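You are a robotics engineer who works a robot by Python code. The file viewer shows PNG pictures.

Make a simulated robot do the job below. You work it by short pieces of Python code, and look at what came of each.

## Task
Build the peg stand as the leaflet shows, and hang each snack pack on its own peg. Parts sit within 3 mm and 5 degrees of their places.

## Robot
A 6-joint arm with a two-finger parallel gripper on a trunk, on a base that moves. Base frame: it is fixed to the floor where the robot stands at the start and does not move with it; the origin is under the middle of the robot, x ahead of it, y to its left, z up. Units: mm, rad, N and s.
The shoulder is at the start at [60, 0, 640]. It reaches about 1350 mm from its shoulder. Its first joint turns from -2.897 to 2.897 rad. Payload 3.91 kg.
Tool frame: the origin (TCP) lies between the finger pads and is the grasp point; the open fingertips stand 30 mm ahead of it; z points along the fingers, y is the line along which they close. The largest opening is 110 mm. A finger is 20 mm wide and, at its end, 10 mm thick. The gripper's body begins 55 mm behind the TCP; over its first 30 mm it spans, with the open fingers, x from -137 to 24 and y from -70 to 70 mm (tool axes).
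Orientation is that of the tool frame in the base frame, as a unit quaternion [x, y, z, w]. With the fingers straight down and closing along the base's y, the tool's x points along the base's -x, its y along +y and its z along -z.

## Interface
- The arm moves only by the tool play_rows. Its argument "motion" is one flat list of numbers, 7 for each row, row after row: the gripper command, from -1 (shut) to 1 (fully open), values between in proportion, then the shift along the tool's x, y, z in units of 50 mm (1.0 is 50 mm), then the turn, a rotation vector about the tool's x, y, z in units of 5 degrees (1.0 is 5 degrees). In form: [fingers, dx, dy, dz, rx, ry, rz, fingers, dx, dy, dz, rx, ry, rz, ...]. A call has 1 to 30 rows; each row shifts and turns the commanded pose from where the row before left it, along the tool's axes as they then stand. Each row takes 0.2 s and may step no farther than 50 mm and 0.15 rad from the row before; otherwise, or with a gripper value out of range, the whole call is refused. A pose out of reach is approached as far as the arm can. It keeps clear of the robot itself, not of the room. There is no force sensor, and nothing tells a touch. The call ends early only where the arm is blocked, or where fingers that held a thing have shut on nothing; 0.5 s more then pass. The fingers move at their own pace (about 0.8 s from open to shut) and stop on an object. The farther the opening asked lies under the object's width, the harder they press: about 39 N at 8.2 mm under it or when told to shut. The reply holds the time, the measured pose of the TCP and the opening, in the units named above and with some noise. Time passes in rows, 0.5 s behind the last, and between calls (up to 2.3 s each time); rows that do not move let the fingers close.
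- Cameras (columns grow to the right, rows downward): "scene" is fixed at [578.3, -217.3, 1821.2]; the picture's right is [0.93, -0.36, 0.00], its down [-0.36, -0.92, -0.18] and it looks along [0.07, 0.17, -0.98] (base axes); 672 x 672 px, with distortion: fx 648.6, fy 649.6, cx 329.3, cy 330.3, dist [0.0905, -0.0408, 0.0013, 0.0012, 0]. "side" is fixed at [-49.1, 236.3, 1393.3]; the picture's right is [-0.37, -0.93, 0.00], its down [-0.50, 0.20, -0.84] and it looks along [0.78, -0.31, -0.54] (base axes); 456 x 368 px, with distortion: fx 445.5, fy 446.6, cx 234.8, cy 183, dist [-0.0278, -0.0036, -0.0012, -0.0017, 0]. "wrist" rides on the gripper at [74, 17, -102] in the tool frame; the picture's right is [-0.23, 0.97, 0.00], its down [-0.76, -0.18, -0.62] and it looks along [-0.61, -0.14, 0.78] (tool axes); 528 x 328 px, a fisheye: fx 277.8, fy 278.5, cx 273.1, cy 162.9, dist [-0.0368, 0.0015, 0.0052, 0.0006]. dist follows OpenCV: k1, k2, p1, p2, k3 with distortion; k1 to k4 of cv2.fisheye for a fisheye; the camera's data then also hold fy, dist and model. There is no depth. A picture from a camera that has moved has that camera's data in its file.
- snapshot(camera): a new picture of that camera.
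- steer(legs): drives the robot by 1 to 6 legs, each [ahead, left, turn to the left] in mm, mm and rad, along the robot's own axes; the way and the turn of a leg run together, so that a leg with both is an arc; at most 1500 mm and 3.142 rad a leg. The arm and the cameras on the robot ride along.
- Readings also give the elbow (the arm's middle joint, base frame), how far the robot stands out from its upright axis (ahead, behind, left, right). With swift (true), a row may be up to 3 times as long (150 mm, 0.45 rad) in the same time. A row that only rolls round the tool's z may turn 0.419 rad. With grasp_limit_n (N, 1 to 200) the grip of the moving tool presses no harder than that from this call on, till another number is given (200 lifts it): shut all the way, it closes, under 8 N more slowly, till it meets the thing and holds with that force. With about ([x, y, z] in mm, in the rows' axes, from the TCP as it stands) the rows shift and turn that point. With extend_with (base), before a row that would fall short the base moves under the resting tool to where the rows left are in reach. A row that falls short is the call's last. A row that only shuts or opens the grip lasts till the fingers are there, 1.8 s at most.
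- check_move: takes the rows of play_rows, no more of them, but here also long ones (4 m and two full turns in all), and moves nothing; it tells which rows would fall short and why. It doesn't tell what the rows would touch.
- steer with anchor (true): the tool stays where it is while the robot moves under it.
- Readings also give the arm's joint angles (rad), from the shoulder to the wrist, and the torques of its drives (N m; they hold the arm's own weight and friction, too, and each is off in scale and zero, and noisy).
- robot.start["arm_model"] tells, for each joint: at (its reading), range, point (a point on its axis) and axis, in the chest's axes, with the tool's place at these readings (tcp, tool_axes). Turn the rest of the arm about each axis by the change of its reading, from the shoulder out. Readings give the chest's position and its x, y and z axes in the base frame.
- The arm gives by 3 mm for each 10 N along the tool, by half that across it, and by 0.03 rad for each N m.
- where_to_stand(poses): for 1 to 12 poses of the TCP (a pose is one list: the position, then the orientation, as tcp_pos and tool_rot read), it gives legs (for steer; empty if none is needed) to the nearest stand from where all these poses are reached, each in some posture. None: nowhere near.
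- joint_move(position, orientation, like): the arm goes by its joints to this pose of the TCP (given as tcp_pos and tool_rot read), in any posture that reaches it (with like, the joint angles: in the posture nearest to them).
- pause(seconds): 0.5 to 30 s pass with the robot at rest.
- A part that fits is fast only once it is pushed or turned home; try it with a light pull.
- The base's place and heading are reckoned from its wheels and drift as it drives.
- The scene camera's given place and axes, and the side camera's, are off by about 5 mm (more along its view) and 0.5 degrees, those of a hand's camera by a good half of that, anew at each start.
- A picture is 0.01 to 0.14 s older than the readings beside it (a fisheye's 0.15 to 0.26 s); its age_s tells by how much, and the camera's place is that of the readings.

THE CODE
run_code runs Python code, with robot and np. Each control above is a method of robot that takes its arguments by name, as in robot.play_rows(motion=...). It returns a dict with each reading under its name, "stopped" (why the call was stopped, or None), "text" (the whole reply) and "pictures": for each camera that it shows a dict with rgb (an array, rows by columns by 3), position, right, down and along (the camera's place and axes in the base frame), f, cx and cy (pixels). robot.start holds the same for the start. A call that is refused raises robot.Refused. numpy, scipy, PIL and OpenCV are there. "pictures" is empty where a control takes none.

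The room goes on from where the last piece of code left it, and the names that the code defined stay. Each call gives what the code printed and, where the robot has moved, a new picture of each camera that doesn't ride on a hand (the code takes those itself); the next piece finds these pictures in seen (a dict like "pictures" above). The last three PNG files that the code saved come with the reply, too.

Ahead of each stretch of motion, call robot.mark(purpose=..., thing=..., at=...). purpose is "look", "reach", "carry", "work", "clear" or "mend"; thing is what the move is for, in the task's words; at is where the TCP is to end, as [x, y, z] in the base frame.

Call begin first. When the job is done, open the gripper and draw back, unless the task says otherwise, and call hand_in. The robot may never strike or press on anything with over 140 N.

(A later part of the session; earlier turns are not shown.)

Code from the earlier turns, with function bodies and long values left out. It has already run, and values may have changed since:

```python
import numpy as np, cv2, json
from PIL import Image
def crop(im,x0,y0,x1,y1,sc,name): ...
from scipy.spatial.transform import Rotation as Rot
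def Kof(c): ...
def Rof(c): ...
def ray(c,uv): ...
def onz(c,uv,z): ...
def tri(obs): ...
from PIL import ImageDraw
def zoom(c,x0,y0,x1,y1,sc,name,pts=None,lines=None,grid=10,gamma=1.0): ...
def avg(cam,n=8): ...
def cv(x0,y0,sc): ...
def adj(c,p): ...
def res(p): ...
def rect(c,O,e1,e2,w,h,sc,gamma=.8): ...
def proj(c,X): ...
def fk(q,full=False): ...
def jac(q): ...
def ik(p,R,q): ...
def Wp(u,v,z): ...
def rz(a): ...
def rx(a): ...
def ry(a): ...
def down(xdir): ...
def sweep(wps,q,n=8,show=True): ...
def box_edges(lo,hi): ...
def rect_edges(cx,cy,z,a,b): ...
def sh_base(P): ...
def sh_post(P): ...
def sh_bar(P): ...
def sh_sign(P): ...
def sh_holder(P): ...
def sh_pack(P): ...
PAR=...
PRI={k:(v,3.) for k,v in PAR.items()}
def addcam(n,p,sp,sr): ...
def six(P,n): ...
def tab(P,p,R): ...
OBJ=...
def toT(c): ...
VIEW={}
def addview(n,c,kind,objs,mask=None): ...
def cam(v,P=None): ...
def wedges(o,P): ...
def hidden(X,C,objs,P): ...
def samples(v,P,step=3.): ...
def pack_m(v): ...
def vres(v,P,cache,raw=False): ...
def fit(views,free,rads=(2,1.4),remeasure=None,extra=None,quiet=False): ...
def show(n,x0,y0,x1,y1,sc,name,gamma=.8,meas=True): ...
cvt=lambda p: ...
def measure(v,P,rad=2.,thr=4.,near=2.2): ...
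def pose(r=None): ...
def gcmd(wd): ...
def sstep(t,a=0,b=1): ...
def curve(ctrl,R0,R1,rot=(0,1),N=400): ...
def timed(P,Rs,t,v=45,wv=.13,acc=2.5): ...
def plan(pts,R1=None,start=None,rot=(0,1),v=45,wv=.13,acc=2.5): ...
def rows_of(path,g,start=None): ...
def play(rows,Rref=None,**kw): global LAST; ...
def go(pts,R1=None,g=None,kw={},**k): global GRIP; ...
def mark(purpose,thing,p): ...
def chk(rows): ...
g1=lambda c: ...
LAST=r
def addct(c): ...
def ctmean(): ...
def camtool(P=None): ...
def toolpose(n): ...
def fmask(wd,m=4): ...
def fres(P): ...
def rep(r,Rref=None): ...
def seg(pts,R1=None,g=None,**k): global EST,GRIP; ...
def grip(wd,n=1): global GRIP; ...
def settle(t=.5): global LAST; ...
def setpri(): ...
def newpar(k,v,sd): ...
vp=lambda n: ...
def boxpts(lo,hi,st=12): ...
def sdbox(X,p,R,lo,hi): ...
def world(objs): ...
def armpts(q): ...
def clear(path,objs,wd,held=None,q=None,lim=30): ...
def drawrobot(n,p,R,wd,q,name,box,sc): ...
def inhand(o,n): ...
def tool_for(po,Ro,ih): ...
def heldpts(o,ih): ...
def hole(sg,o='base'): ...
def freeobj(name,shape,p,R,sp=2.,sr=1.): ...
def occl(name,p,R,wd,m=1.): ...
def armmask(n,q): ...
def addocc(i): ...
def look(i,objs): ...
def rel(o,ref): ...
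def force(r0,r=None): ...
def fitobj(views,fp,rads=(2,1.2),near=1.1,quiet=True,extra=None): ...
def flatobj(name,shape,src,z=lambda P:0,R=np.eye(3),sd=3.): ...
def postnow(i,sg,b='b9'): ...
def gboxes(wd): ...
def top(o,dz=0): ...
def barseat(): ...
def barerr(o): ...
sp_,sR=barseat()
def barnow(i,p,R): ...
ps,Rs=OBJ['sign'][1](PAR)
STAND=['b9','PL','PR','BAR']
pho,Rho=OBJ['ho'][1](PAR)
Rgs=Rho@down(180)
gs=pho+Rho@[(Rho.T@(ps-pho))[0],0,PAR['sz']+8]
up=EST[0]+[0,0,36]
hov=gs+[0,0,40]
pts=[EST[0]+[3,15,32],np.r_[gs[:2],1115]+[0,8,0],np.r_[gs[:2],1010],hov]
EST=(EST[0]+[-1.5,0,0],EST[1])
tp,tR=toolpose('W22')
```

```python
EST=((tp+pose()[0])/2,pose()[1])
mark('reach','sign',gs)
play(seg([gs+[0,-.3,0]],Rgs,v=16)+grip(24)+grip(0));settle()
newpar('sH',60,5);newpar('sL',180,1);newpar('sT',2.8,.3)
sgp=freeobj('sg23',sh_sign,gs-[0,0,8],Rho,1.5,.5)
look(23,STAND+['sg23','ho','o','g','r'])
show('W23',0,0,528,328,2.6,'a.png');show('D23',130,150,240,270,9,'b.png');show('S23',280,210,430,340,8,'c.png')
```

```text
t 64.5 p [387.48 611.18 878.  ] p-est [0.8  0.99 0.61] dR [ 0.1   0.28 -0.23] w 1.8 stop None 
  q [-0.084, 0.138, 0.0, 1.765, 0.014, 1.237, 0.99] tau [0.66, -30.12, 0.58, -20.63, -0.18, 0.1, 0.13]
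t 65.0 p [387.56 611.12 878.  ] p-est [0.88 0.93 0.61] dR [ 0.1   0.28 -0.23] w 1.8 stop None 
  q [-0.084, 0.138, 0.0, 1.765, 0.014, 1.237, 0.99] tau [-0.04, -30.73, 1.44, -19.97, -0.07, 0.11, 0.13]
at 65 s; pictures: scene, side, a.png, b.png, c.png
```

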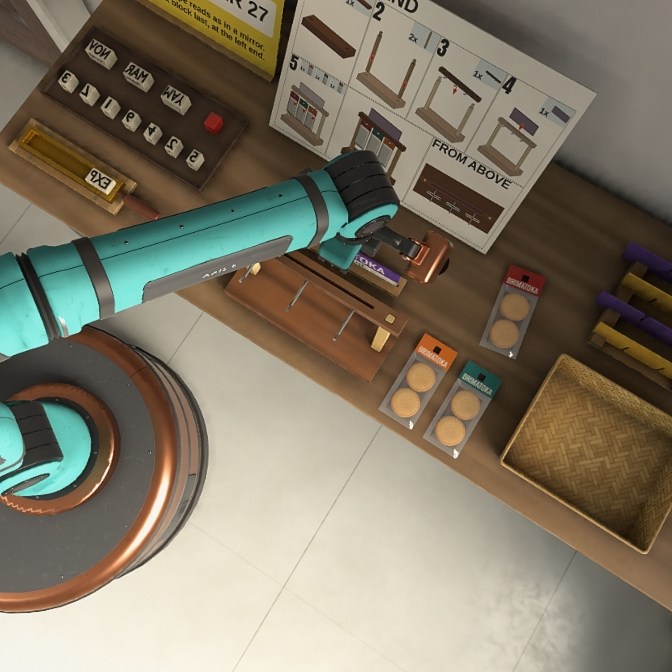

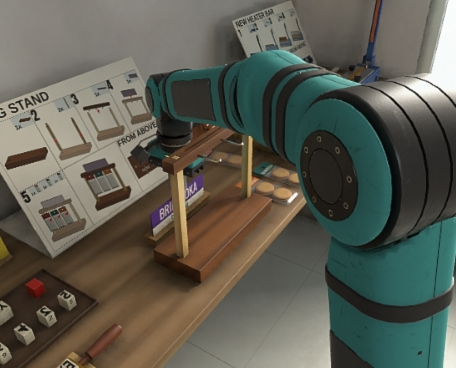

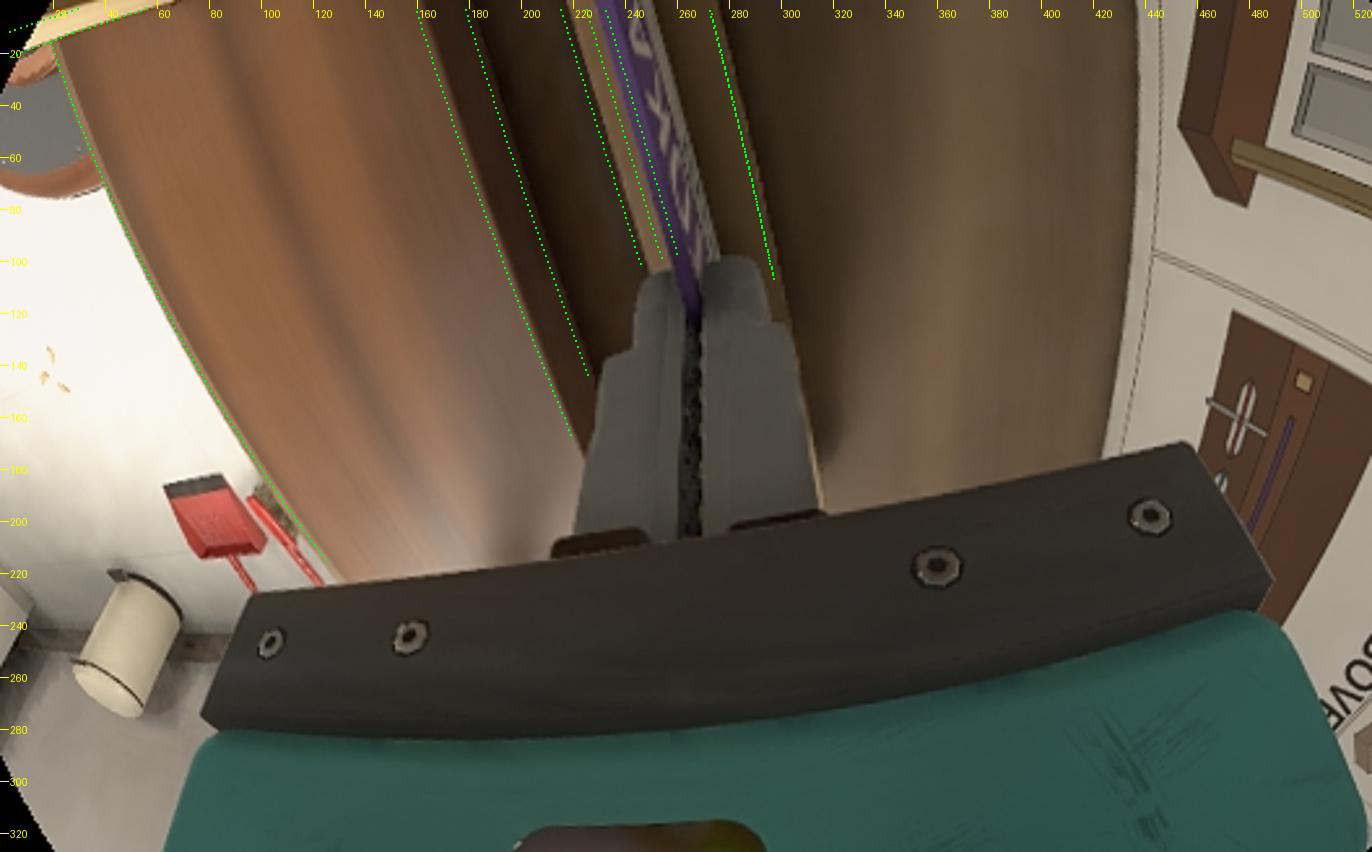

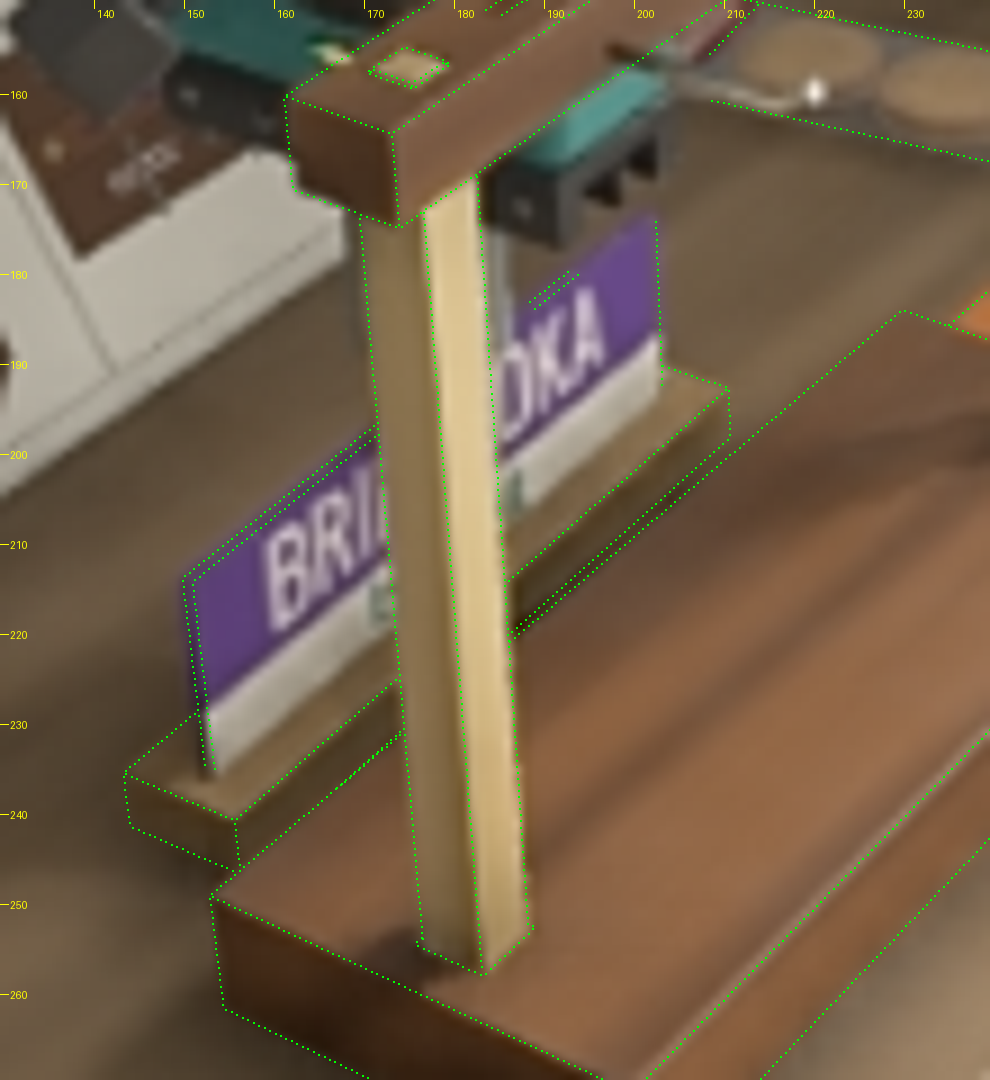

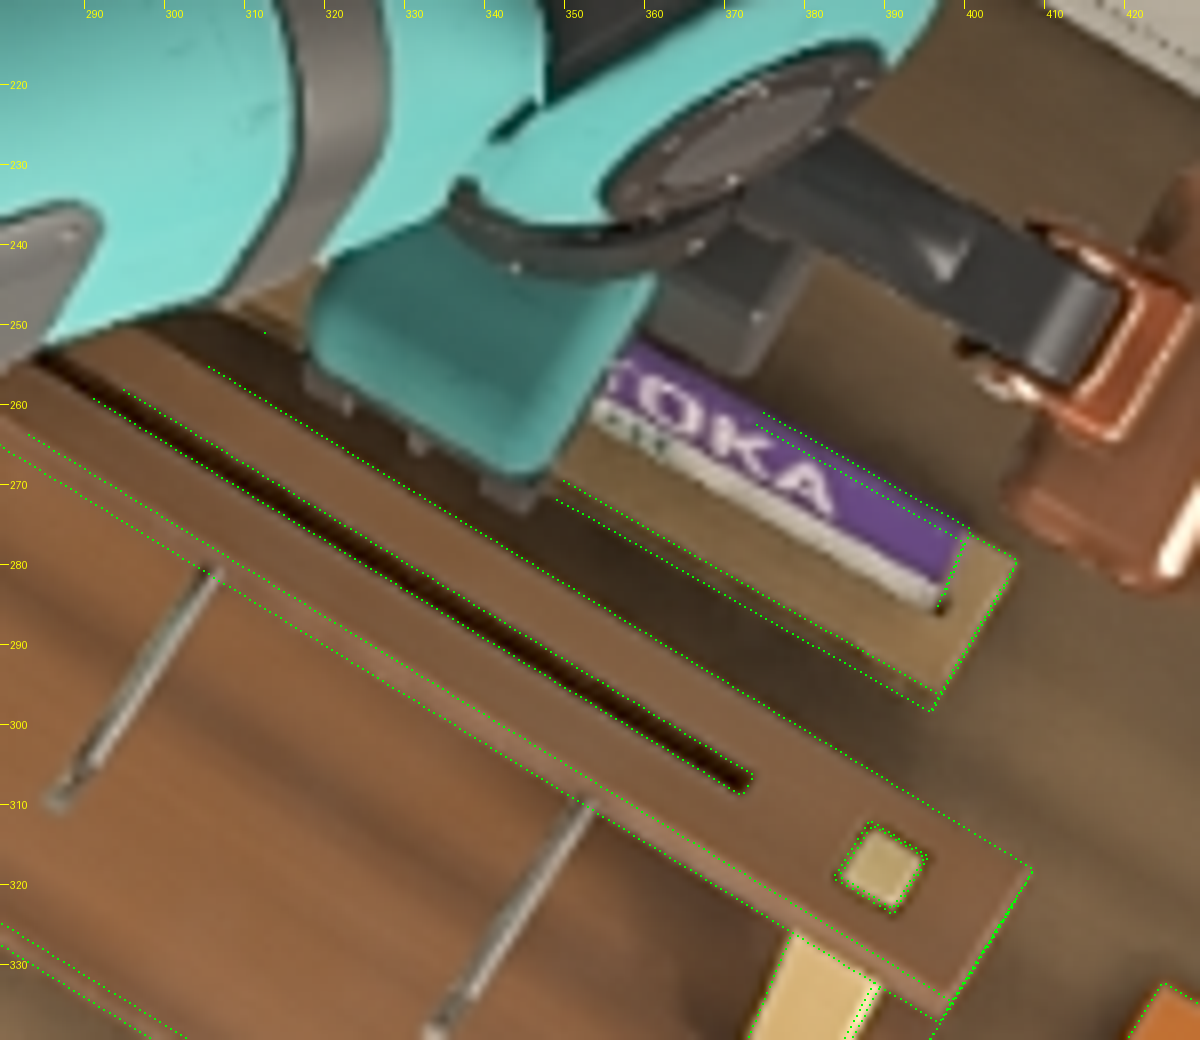

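```python
IH=(np.array([1.5,0,8.5]),down(180).T);PAR['sH']=68
EST=((EST[0]+pose()[0])/2,EST[1])
pB_,RB_=OBJ['BAR'][1](PAR);slot=pB_+RB_[:,2]*20
tp,tR=tool_for(slot+RB_[:,2]*(68+3)+[-1.5,0,0],RB_,IH)
pts=[EST[0]+[0,0,120],EST[0]+[0,4,250],np.array([386,590,1160]),tp+[0,0,45],tp]
clear(plan(pts,tR,start=EST,v=40,rot=(.2,.9)),STAND,3,heldpts('sg23',IH),lim=45)
mark('carry','sign',tp)
play(seg(pts,tR,v=40,rot=(.2,.9),acc=3));settle()
PAR['sH']=64
sgp=freeobj('sg24',sh_sign,EST[0]+EST[1]@IH[0]+[1.5,0,0],EST[1]@IH[1],1.5,.4)
look(24,STAND+['sg24','ho'])
show('W24',0,0,528,328,2.6,'a.png');show('D24',150,55,270,185,9,'b.png');show('S24',280,210,430,340,8,'c.png')
```

```text
rows 12 margin 0.27 step 0.08 [ 0.01 -0.01  0.    1.51  0.01  1.65  0.93] [((3.7, 1.0), ('held', 'BAR0')), ((11.1, 0.03), ('held', 'table')), ((13.9, 1.0), ('held', 'peg-1')), ((13.9, 1.0), ('held', 'peg0')), ((13.9, 1.0), ('held', 'peg1')), ((18.8, 1.0), ('held', 'PL1')), ((21.8, 1.0), ('held', 'PR1')), ((23.7, 0.1), ('body', 'BAR0')), ((27.9, 1.0), ('held', 'PL0')), ((29.6, 1.0), ('held', 'PR0')), ((30.8, 0.03), ('fore', 'BAR0')), ((40.4, 0.03), ('held', 'b90')), ((41.9, 0.03), ('wrist', 'BAR0')), ((42.1, 0.03), ('f-', 'b90'))]
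t 68.1 p [ 386.51  512.62 1117.6 ] p-est [-0.39  1.17 -0.04] dR [0.32 0.11 0.13] w 1.8 stop None 
  q [0.009, -0.017, 0.0, 1.506, 0.012, 1.649, 0.927] tau [0.76, -23.24, 0.95, -20.42, -0.17, -0.09, 0.23]
t 68.6 p [ 386.43  512.68 1117.5 ] p-est [-0.47  1.23 -0.14] dR [0.42 0.16 0.13] w 1.8 stop None 
  q [0.007, -0.017, 0.0, 1.506, 0.012, 1.649, 0.927] tau [1.17, -21.71, 1.6, -20.47, -0.1, 0.06, 0.22]
at 69 s; pictures: scene, side, a.png, b.png, c.png
```

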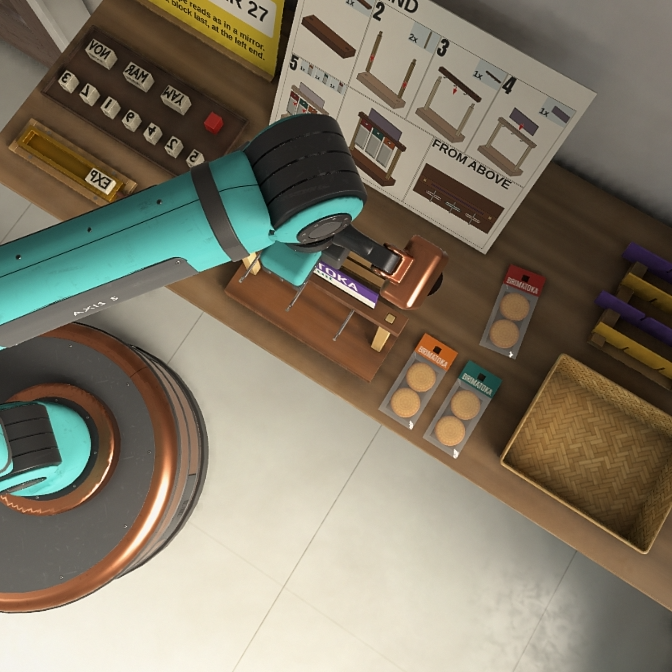

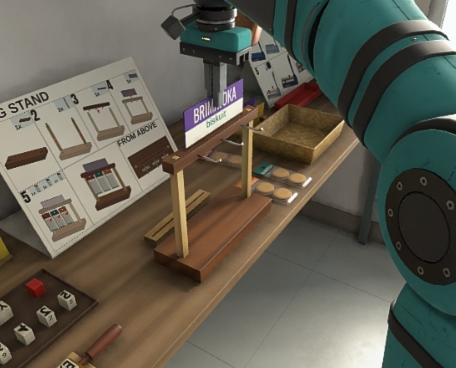

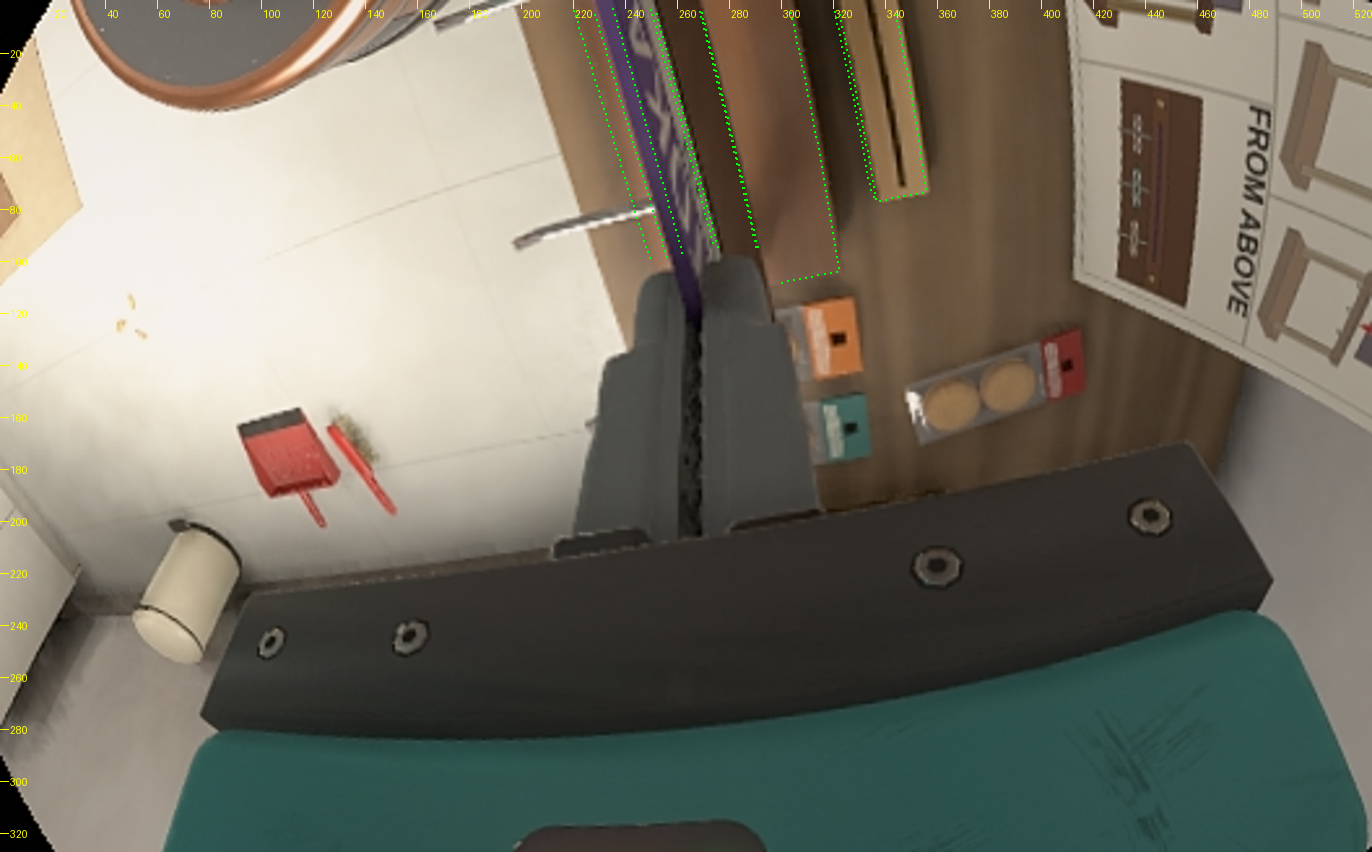

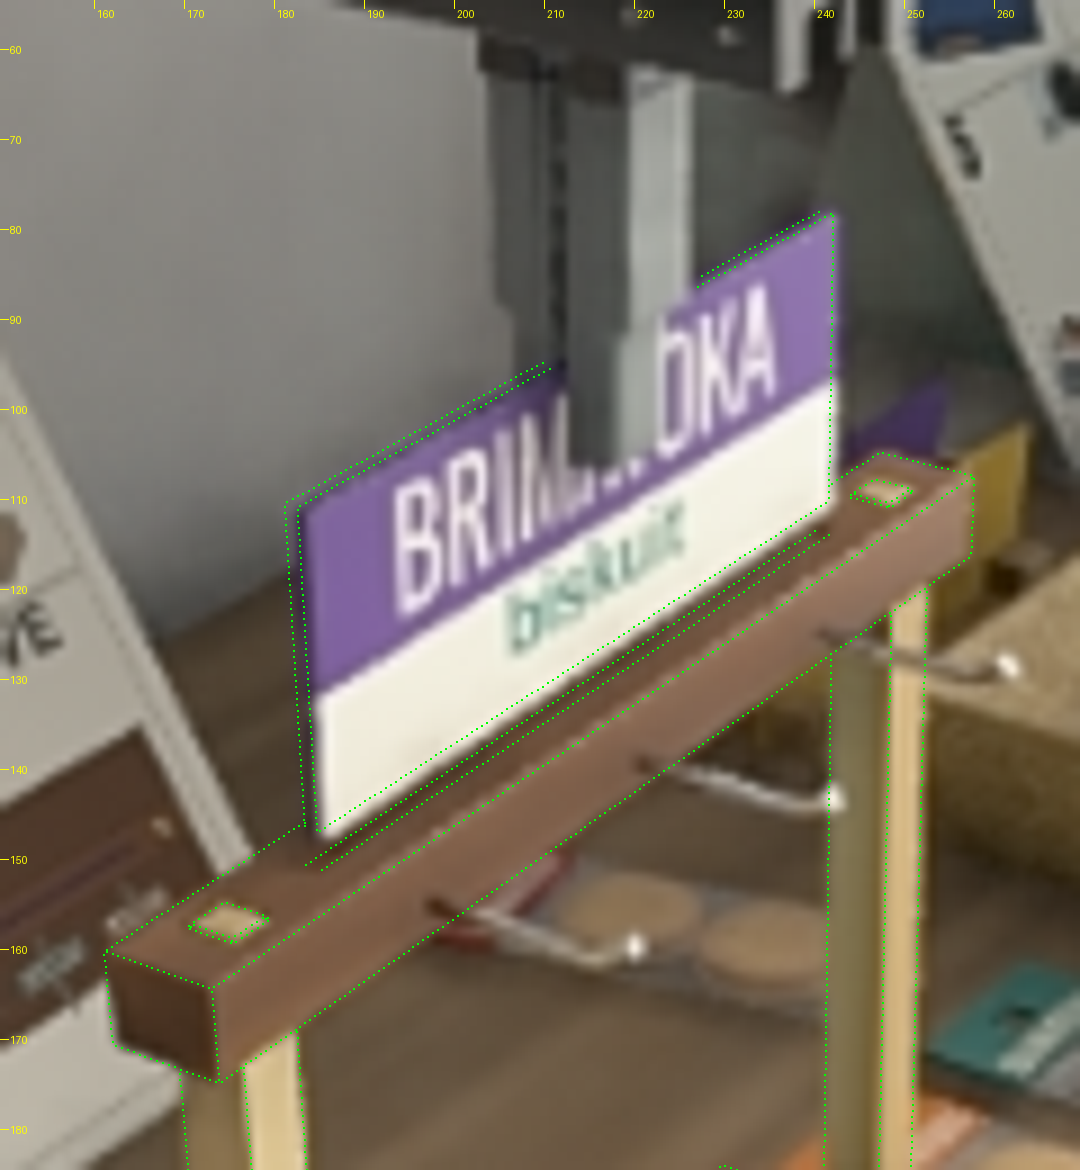

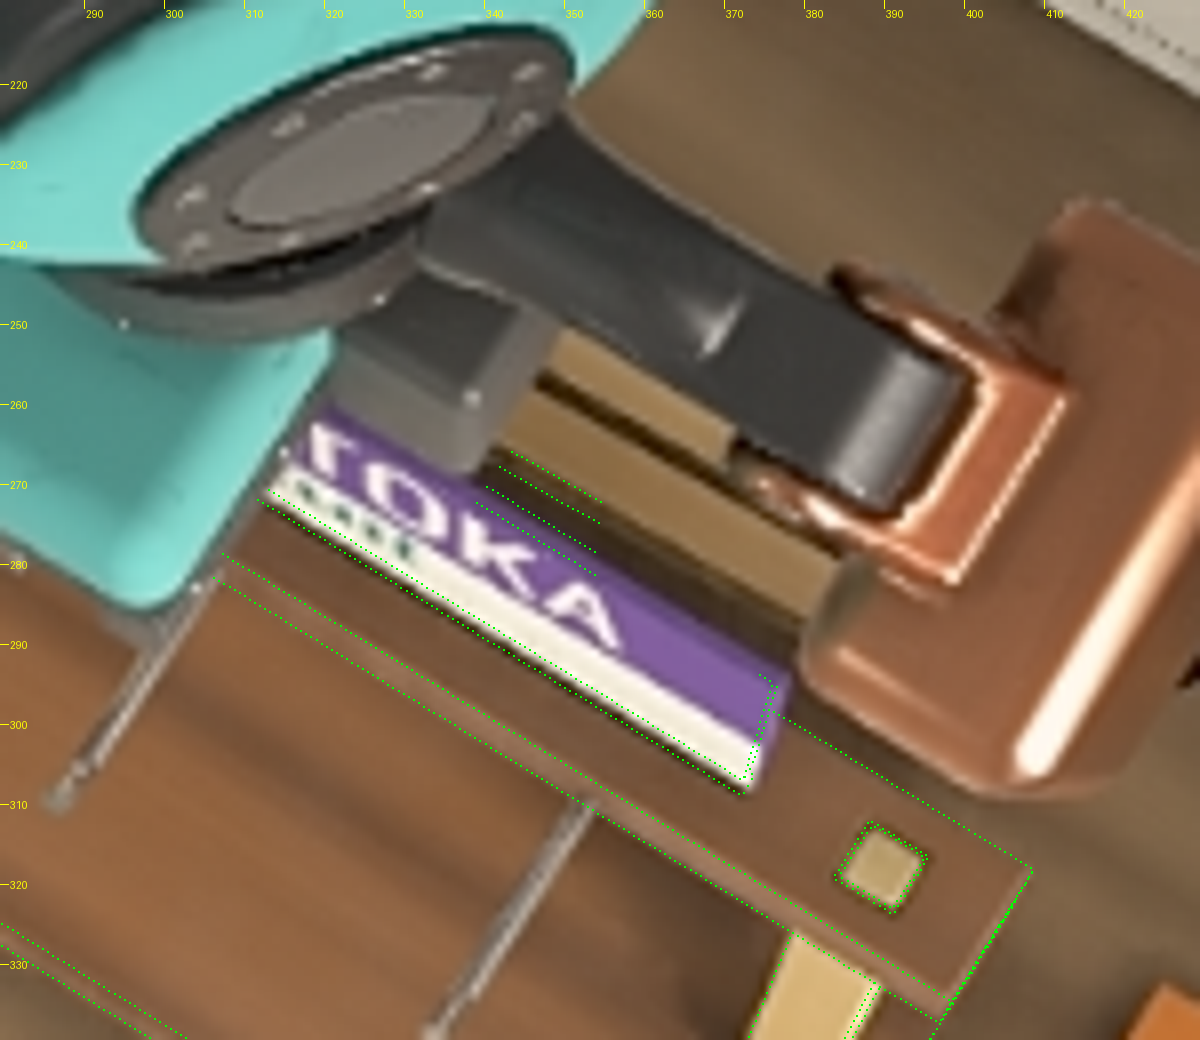

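```python
barp=[f'BAR.{i}' for i in range(6)]
for k in barp[3:5]:PRI[k]=(0,.15)
for n,i in(('S22',22),('D22',22),('D21',21)):VIEW[n]['objs']=['BAR',f'G{i}']
fitobj(['S22','D22','D21'],barp,rads=(1.2,1.1),near=1.3,quiet=False)
def sh_sign2(P):
    E,B=sh_sign(P);return [E[i] for i in(0,3,8,10)],B
def signfit(i,nm,sgp):
    OBJ[nm+'f']=(sh_sign2,OBJ[nm][1]);zz=cv(280,210,8)
    sh=proj(cam('S24'),pose()[0]+[100,0,100])[0]-proj(cam('S24'),[486.4,512.7,1217.5])[0]
    VIEW[f'S{i}']['objs']=[nm+'f'];VIEW[f'S{i}']['mask']=[[tuple(map(int,zz(*p)+sh)) for p in [(0,0),(0,600),(170,650),(340,410),(470,490),(560,330),(850,560),(815,680),(980,810),(1200,800),(1200,0)]],[(150,150),(290,150),(290,290),(150,290)]]
    VIEW[f'D{i}']['objs']=[nm+'f',f'G{i}'];VIEW[f'W{i}']['objs']=STAND+[nm,'ho','o','g','r']
    fitobj([f'S{i}',f'D{i}'],sgp+['sH','sL'],rads=(1.5,1.1,1.1),near=.9,quiet=True)
    signerr(nm)
def signerr(nm):
    p,R=OBJ[nm][1](PAR);pb_,Rb_=OBJ['BAR'][1](PAR)
    print([Rb_.T@(p+R@[sg*90,0,-PAR['sH']]-pb_)-[sg*90,0,PAR['rH']] for sg in(-1,1)],rel(nm,(pb_,Rb_))[1],PAR['sH'],PAR['sL'])
PAR['sg24.0']=1.2;newpar('sH',64,1.);newpar('sL',180,1.)
for GAM in(1.,2.2):signfit(24,'sg24',sgp)
GAM=1.
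VIEW['W24']['skip']=['sg24'];fit(['W24'],vp('W24'),rads=(3,1.5));VIEW['W24']['skip']=[]
sv=dict(PAR);fit(['W24','S24','D24'],vp('W24')+sgp+['sH','sL'],rads=(2.5,1.5),remeasure=['W24']);signerr('sg24')
show('W24',190,0,330,110,10,'a.png');show('D24',170,70,255,160,12,'b.png');show('S24',300,250,410,330,12,'c.png')
```

```text
{'S22': (216, 0.25), 'D22': (104, 0.14), 'D21': (130, 0.14)}
BAR.0 -0.16±0.10, BAR.1 -0.15±0.07, BAR.2 0.54±0.08, BAR.3 -0.09±0.13, BAR.4 -0.12±0.04, BAR.5 0.05±0.04
{'S22': (212, 0.26), 'D22': (101, 0.13), 'D21': (130, 0.14)}
BAR.0 -0.28±0.10, BAR.1 -0.19±0.07, BAR.2 0.61±0.08, BAR.3 -0.09±0.13, BAR.4 -0.11±0.04, BAR.5 0.07±0.04
[array([ 1.9 , -0.81,  5.19]), array([ 1.9 , -0.3 ,  5.68])] [-0.01 -0.16  0.17] 63.323189886824196 180.77015677413073
[array([ 1.8 , -0.88,  5.86]), array([ 1.8 , -0.1 ,  5.88])] [ 0.25 -0.01  0.25] 62.8010312689222 180.29546341136137
{'W24': (224, 0.2)}

{'W24': (253, 0.22), 'S24': (44, 0.06), 'D24': (58, 0.08)}
sg24.0 1.31±0.18, sg24.1 -0.84±0.14, sg24.2 -2.38±0.21, sg24.3 0.19±0.13, sg24.4 -0.15±0.12, sg24.5 0.31±0.08, sH 62.82±0.28, sL 180.27±0.36
[array([ 1.82, -0.86,  5.81]), array([ 1.82, -0.11,  5.93])] [ 0.28 -0.04  0.24] 62.82028148874492 180.26911563358664
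at 69 s; pictures: a.png, b.png, c.png
```

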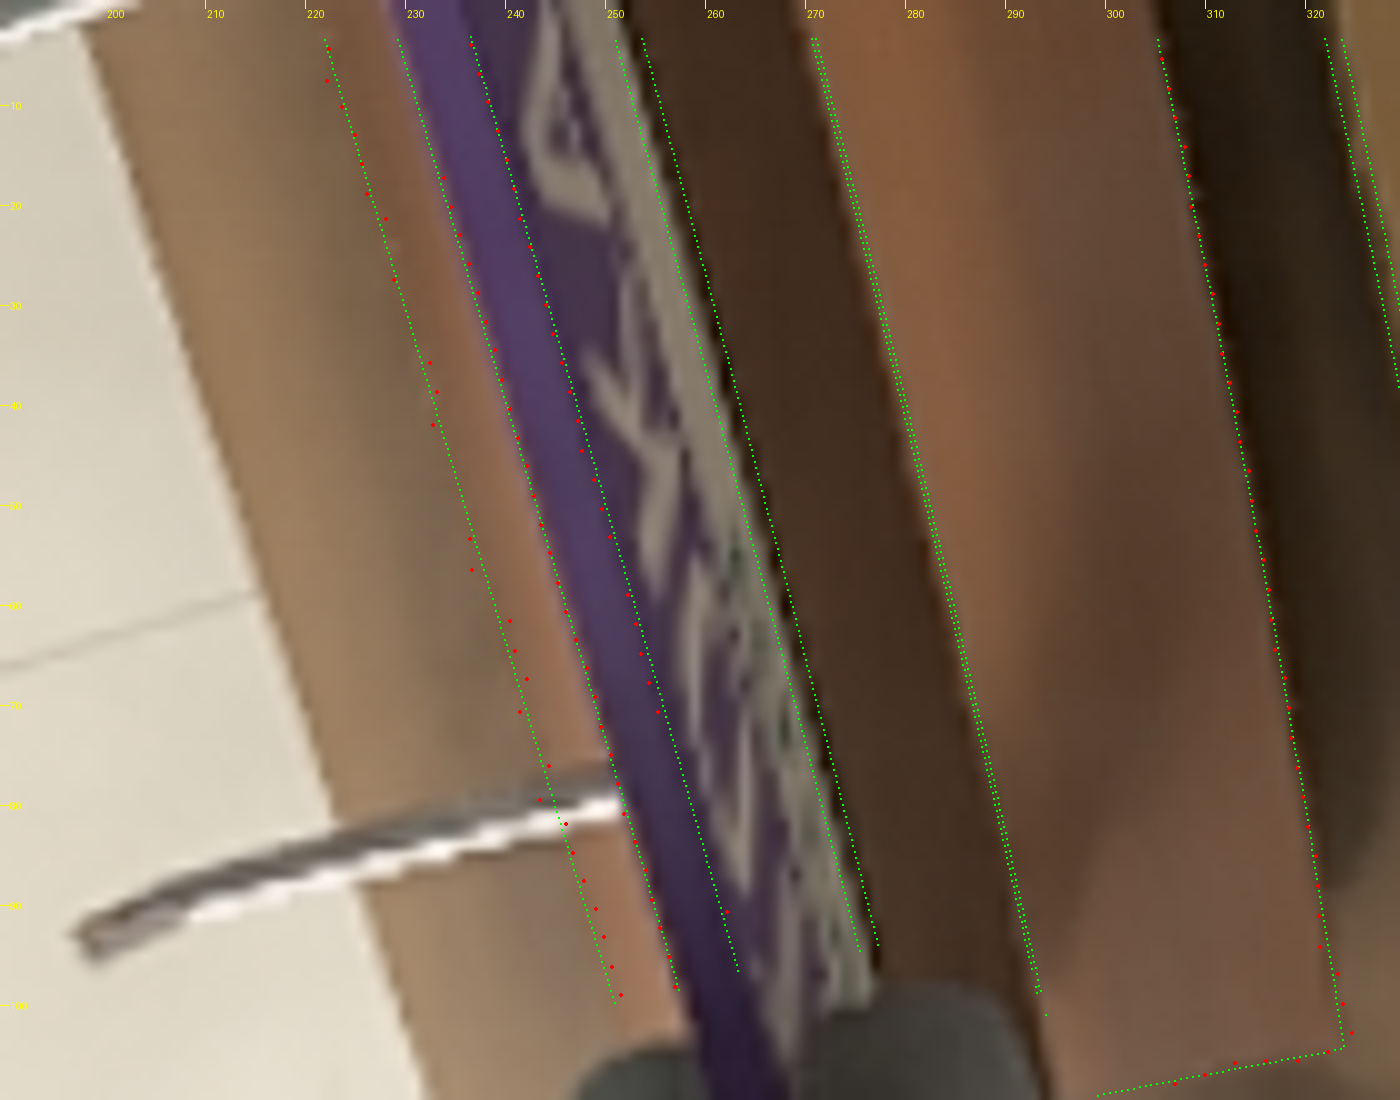

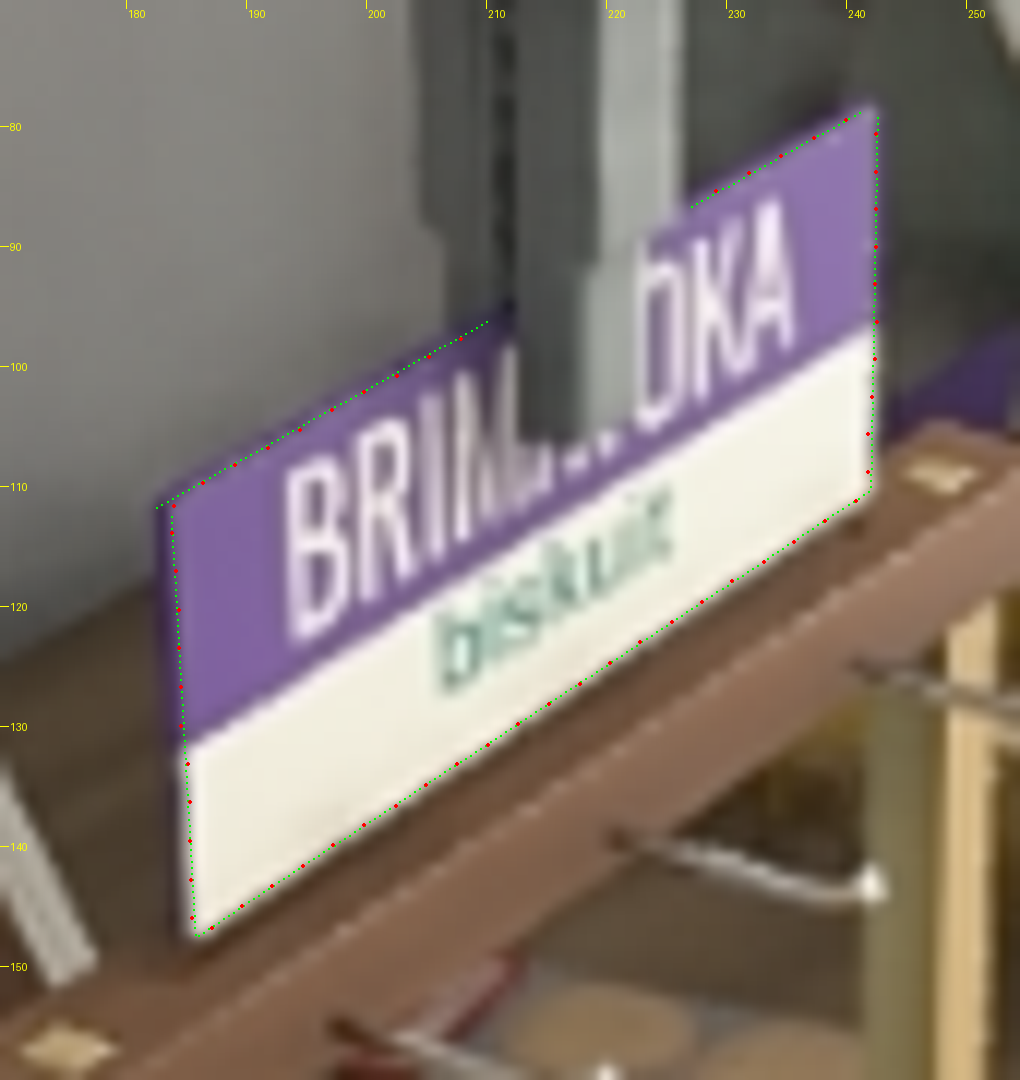

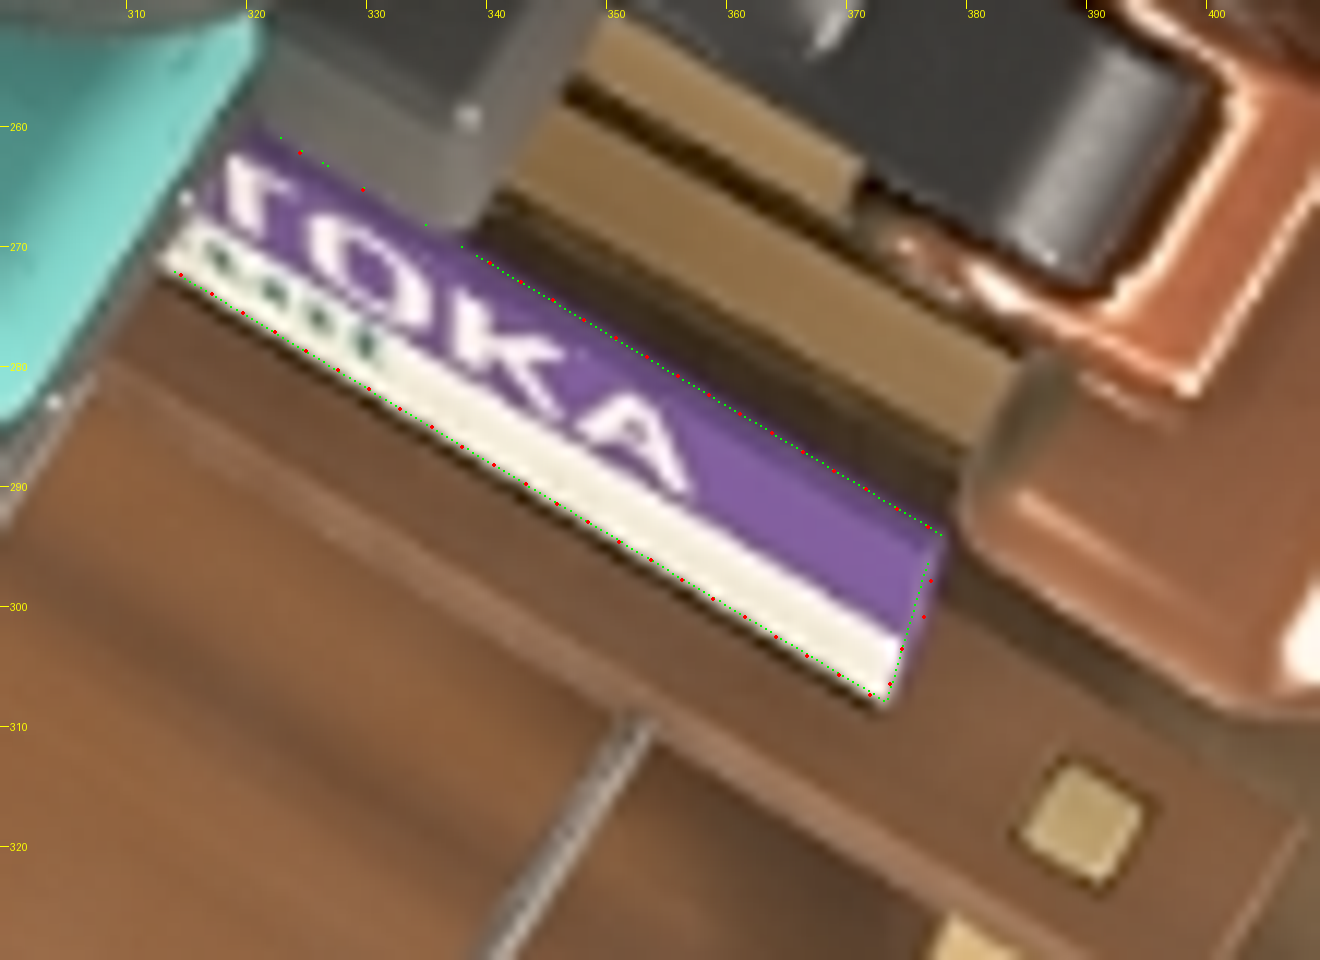

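```python
PAR['sT']=3.
pB_,RB_=OBJ['BAR'][1](PAR);slot=pB_+RB_[:,2]*PAR['rH']
EST=tool_for(*OBJ['sg24'][1](PAR),IH)
tp,tR=tool_for(slot+RB_@[0,-.2,PAR['sH']+1.6],RB_@rz(.08),IH)
mark('carry','sign',tp)
play(seg([tp],tR,v=4,acc=1));settle()
sgp=freeobj('sg25',sh_sign,EST[0]+EST[1]@IH[0],EST[1]@IH[1],1.,.3);newpar('sH',62.8,.3);newpar('sL',180.2,.3)
look(25,STAND+['sg25','ho']);GAM=2.2;signfit(25,'sg25',sgp);GAM=1.
VIEW['W25']['skip']=['sg25'];fit(['W25'],vp('W25'),rads=(3,1.5));fit(['W21'],vp('W21'),rads=(3,1.5))
def prof(n,x0,x1,ys):
    c=cam(n);G=np.array([[slot+RB_@[x,y,0] for x in np.linspace(x0,x1,40)] for y in ys]);uv=proj(c,G.reshape(-1,3)).reshape(G.shape[:2]+(2,)).astype(np.float32)
    return cv2.remap(c['rgb'].astype(np.float32),uv[...,0],uv[...,1],cv2.INTER_CUBIC).mean(1)
ys=np.arange(-14,14.01,.1)
I=Image.new('RGB',(1420,1100),'white');Dr=ImageDraw.Draw(I)
for y in range(-14,15):Dr.line([10+(y+14)*50,0,10+(y+14)*50,1100],fill=(200,200,200) if y else(0,0,0));Dr.text((12+(y+14)*50,0),str(y),fill='black')
for (n,x0,x1,col,off) in[('S22',10,40,'blue',540),('S22',55,85,'cyan',540),('S25',10,40,'red',540),('S25',55,85,'orange',540),('W21',-60,-20,'blue',1090),('W25',-58,-40,'red',1090),('W25',-25,-5,'orange',1090)]:
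    pr=prof(n,x0,x1,ys)[:,0];Dr.line([(10+(y+14)*50,off-p*(2 if n[0]=='S' else 3.5)) for y,p in zip(ys,pr)],fill=col,width=2)
I.save('a.png');show('S25',340,280,400,325,20,'b.png');zoom(VIEW['S22']['c'],340,280,400,325,20,'c.png',gamma=.8)
```

```text
t 69.4 p [ 385.17  511.5  1113.8 ] p-est [-2.73  0.27  2.8 ] dR [-0.1  -0.04 -0.53] w 1.8 stop None 
  q [0.002, -0.019, 0.0, 1.515, 0.003, 1.646, 0.942] tau [0.22, -21.88, 0.52, -20.29, -0.15, -0.04, 0.11]
t 69.9 p [ 385.09  511.56 1113.7 ] p-est [-2.81  0.33  2.7 ] dR [-0.1  -0.04 -0.53] w 1.8 stop None 
  q [0.002, -0.019, 0.0, 1.515, 0.003, 1.646, 0.942] tau [1.09, -21.79, 0.83, -20.36, -0.22, 0.06, 0.04]
[array([-0.39,  0.19,  1.28]), array([-0.39, -0.41,  1.69])] [-0.12 -0.13 -0.19] 62.70556786995994 180.43692016630138
{'W25': (209, 0.22)}

{'W21': (308, 0.2)}
at 70 s; pictures: scene, side, a.png, b.png, c.png
```

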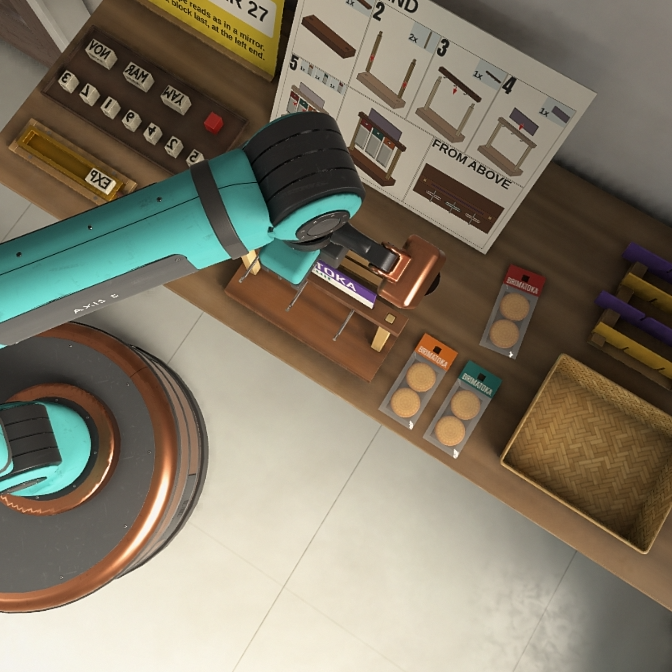

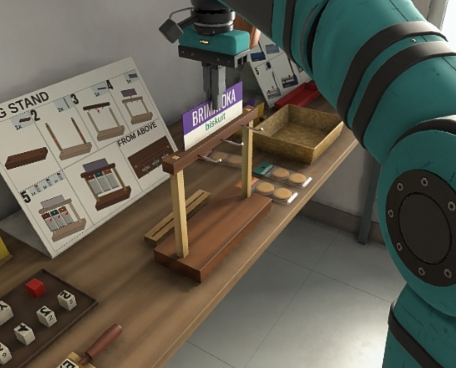

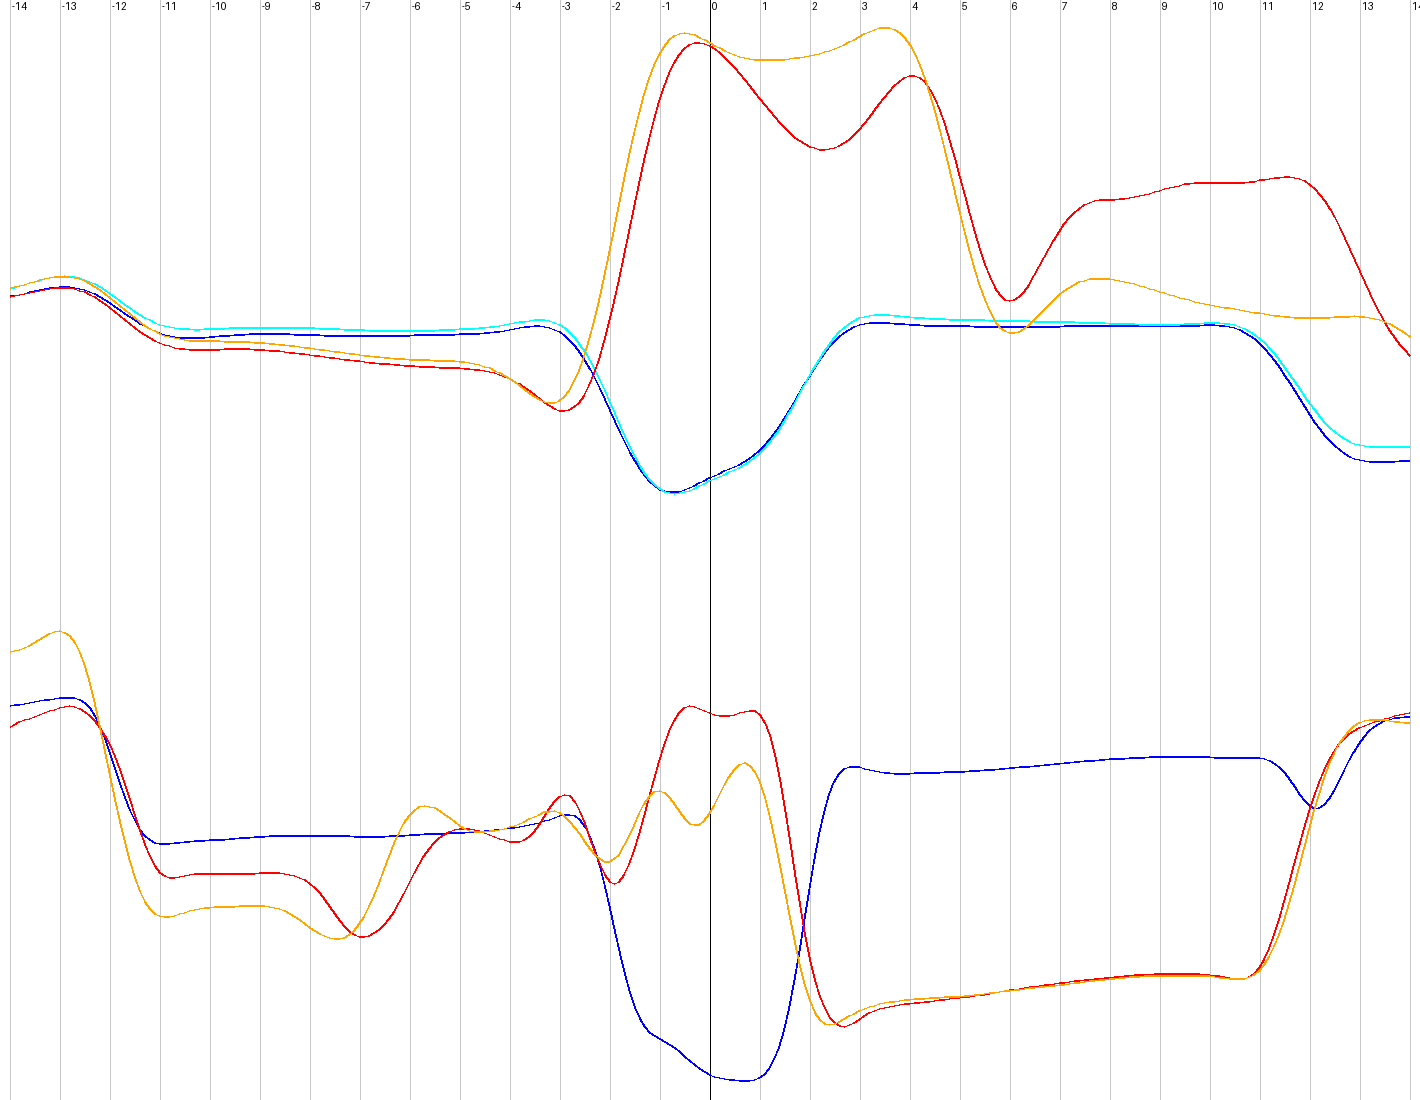

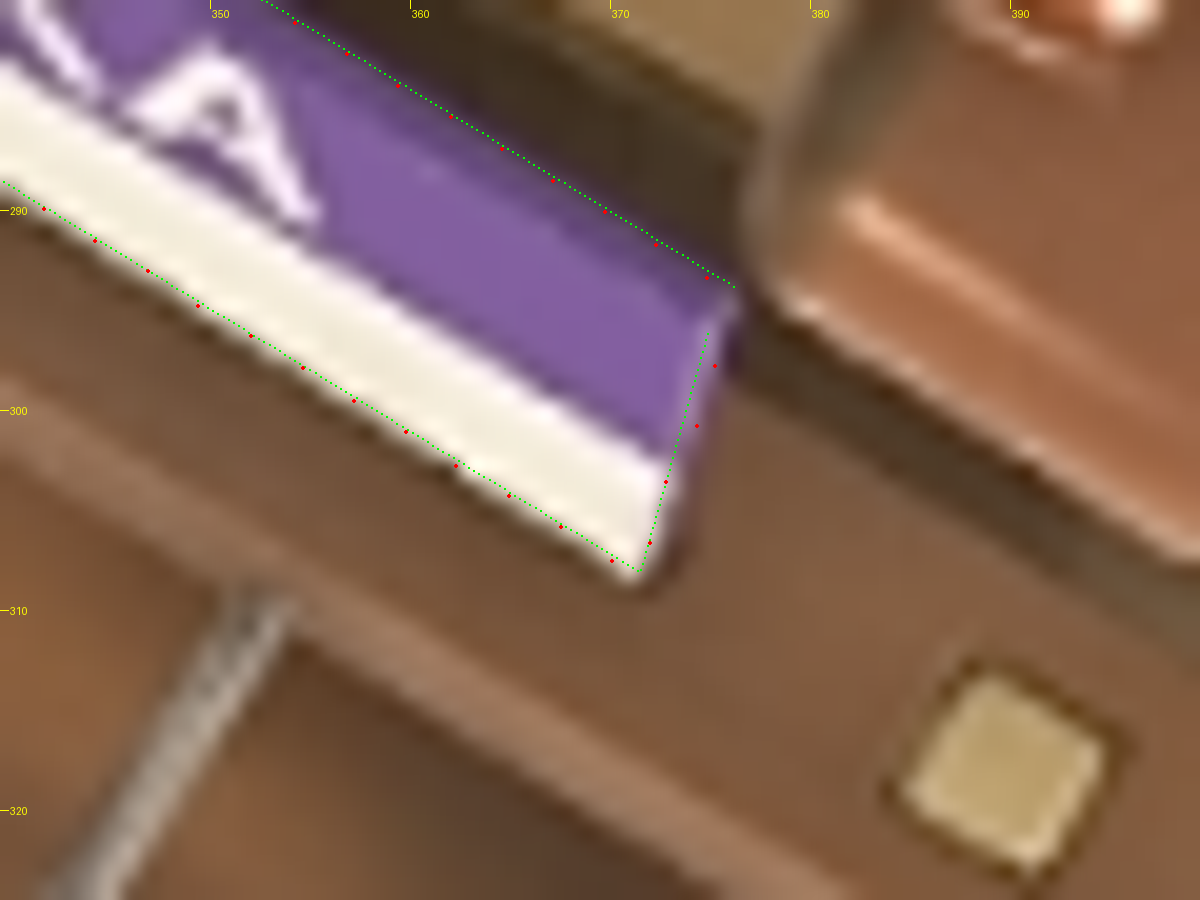

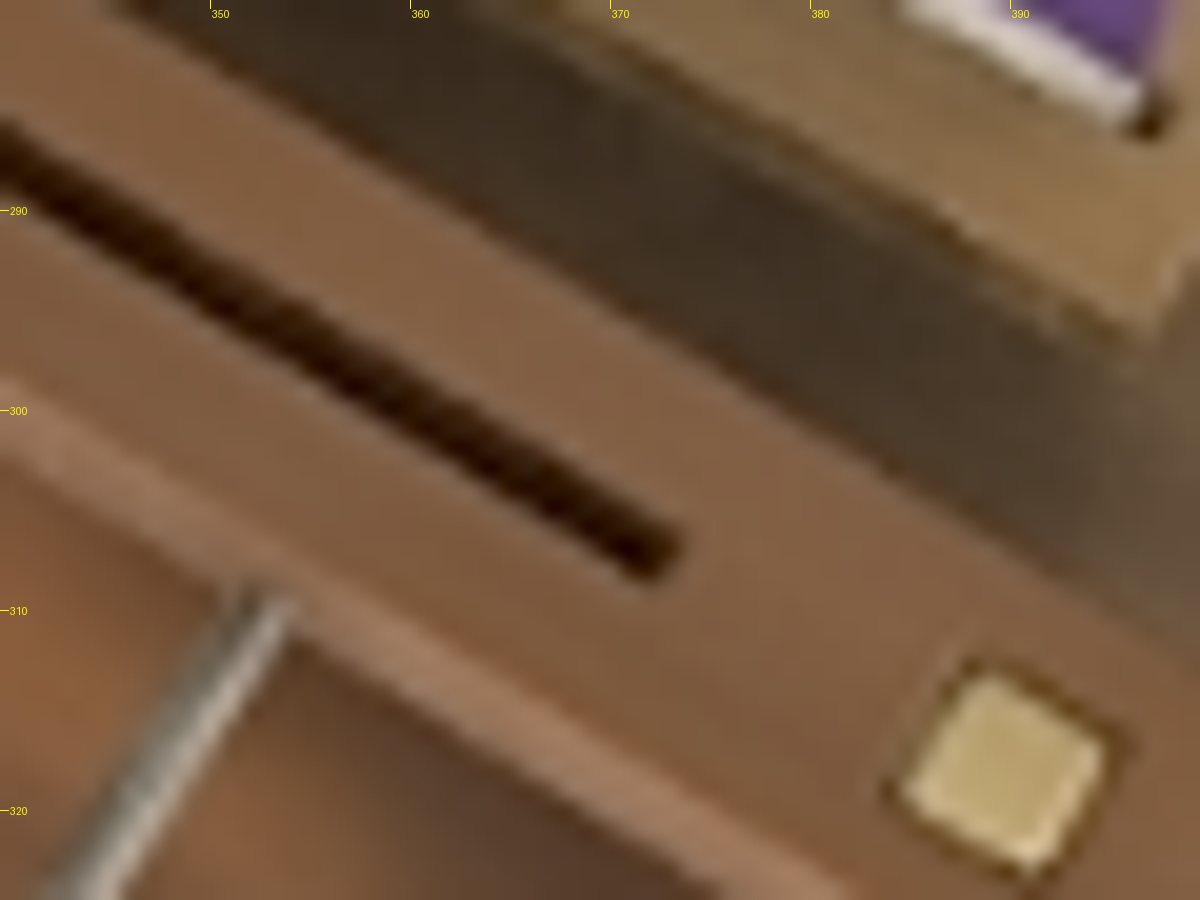

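```python
R0=LAST;tR=rz(.34)@EST[1];t1=EST[0]+RB_@[.35,0,-.6];t2=t1-RB_[:,2]*5
mark('carry','sign',t1-RB_[:,2]*11)
play(seg([t1],tR,v=3,acc=1)+seg([t2],tR,v=2.5,acc=1));print(force(R0))
sgp=freeobj('sg26',sh_sign,slot+RB_@[0,0,PAR['sH']-4],RB_,2.,.3)
look(26,STAND+['sg26','ho']);GAM=2.2;signfit(26,'sg26',sgp);GAM=1.
show('D26',170,70,255,170,11,'b.png')
```

```text
t 71.1 p [ 385.07  512.7  1107.9 ] p-est [-3.15  1.46  2.51] dR [-0.25  0.01 -0.36] w 1.8 stop None 
  q [0.0, -0.019, 0.0, 1.524, 0.003, 1.637, 0.934] tau [0.48, -23.19, 0.98, -20.3, -0.17, 0.01, 0.13]
[ 0.92  0.23 -0.6 ]
[array([-0.23, -0.35, -1.78]), array([-0.23,  0.15, -1.09])] [-0.06 -0.22  0.16] 61.784645006266715 180.4299210311314
at 71 s; pictures: scene, side, b.png
```

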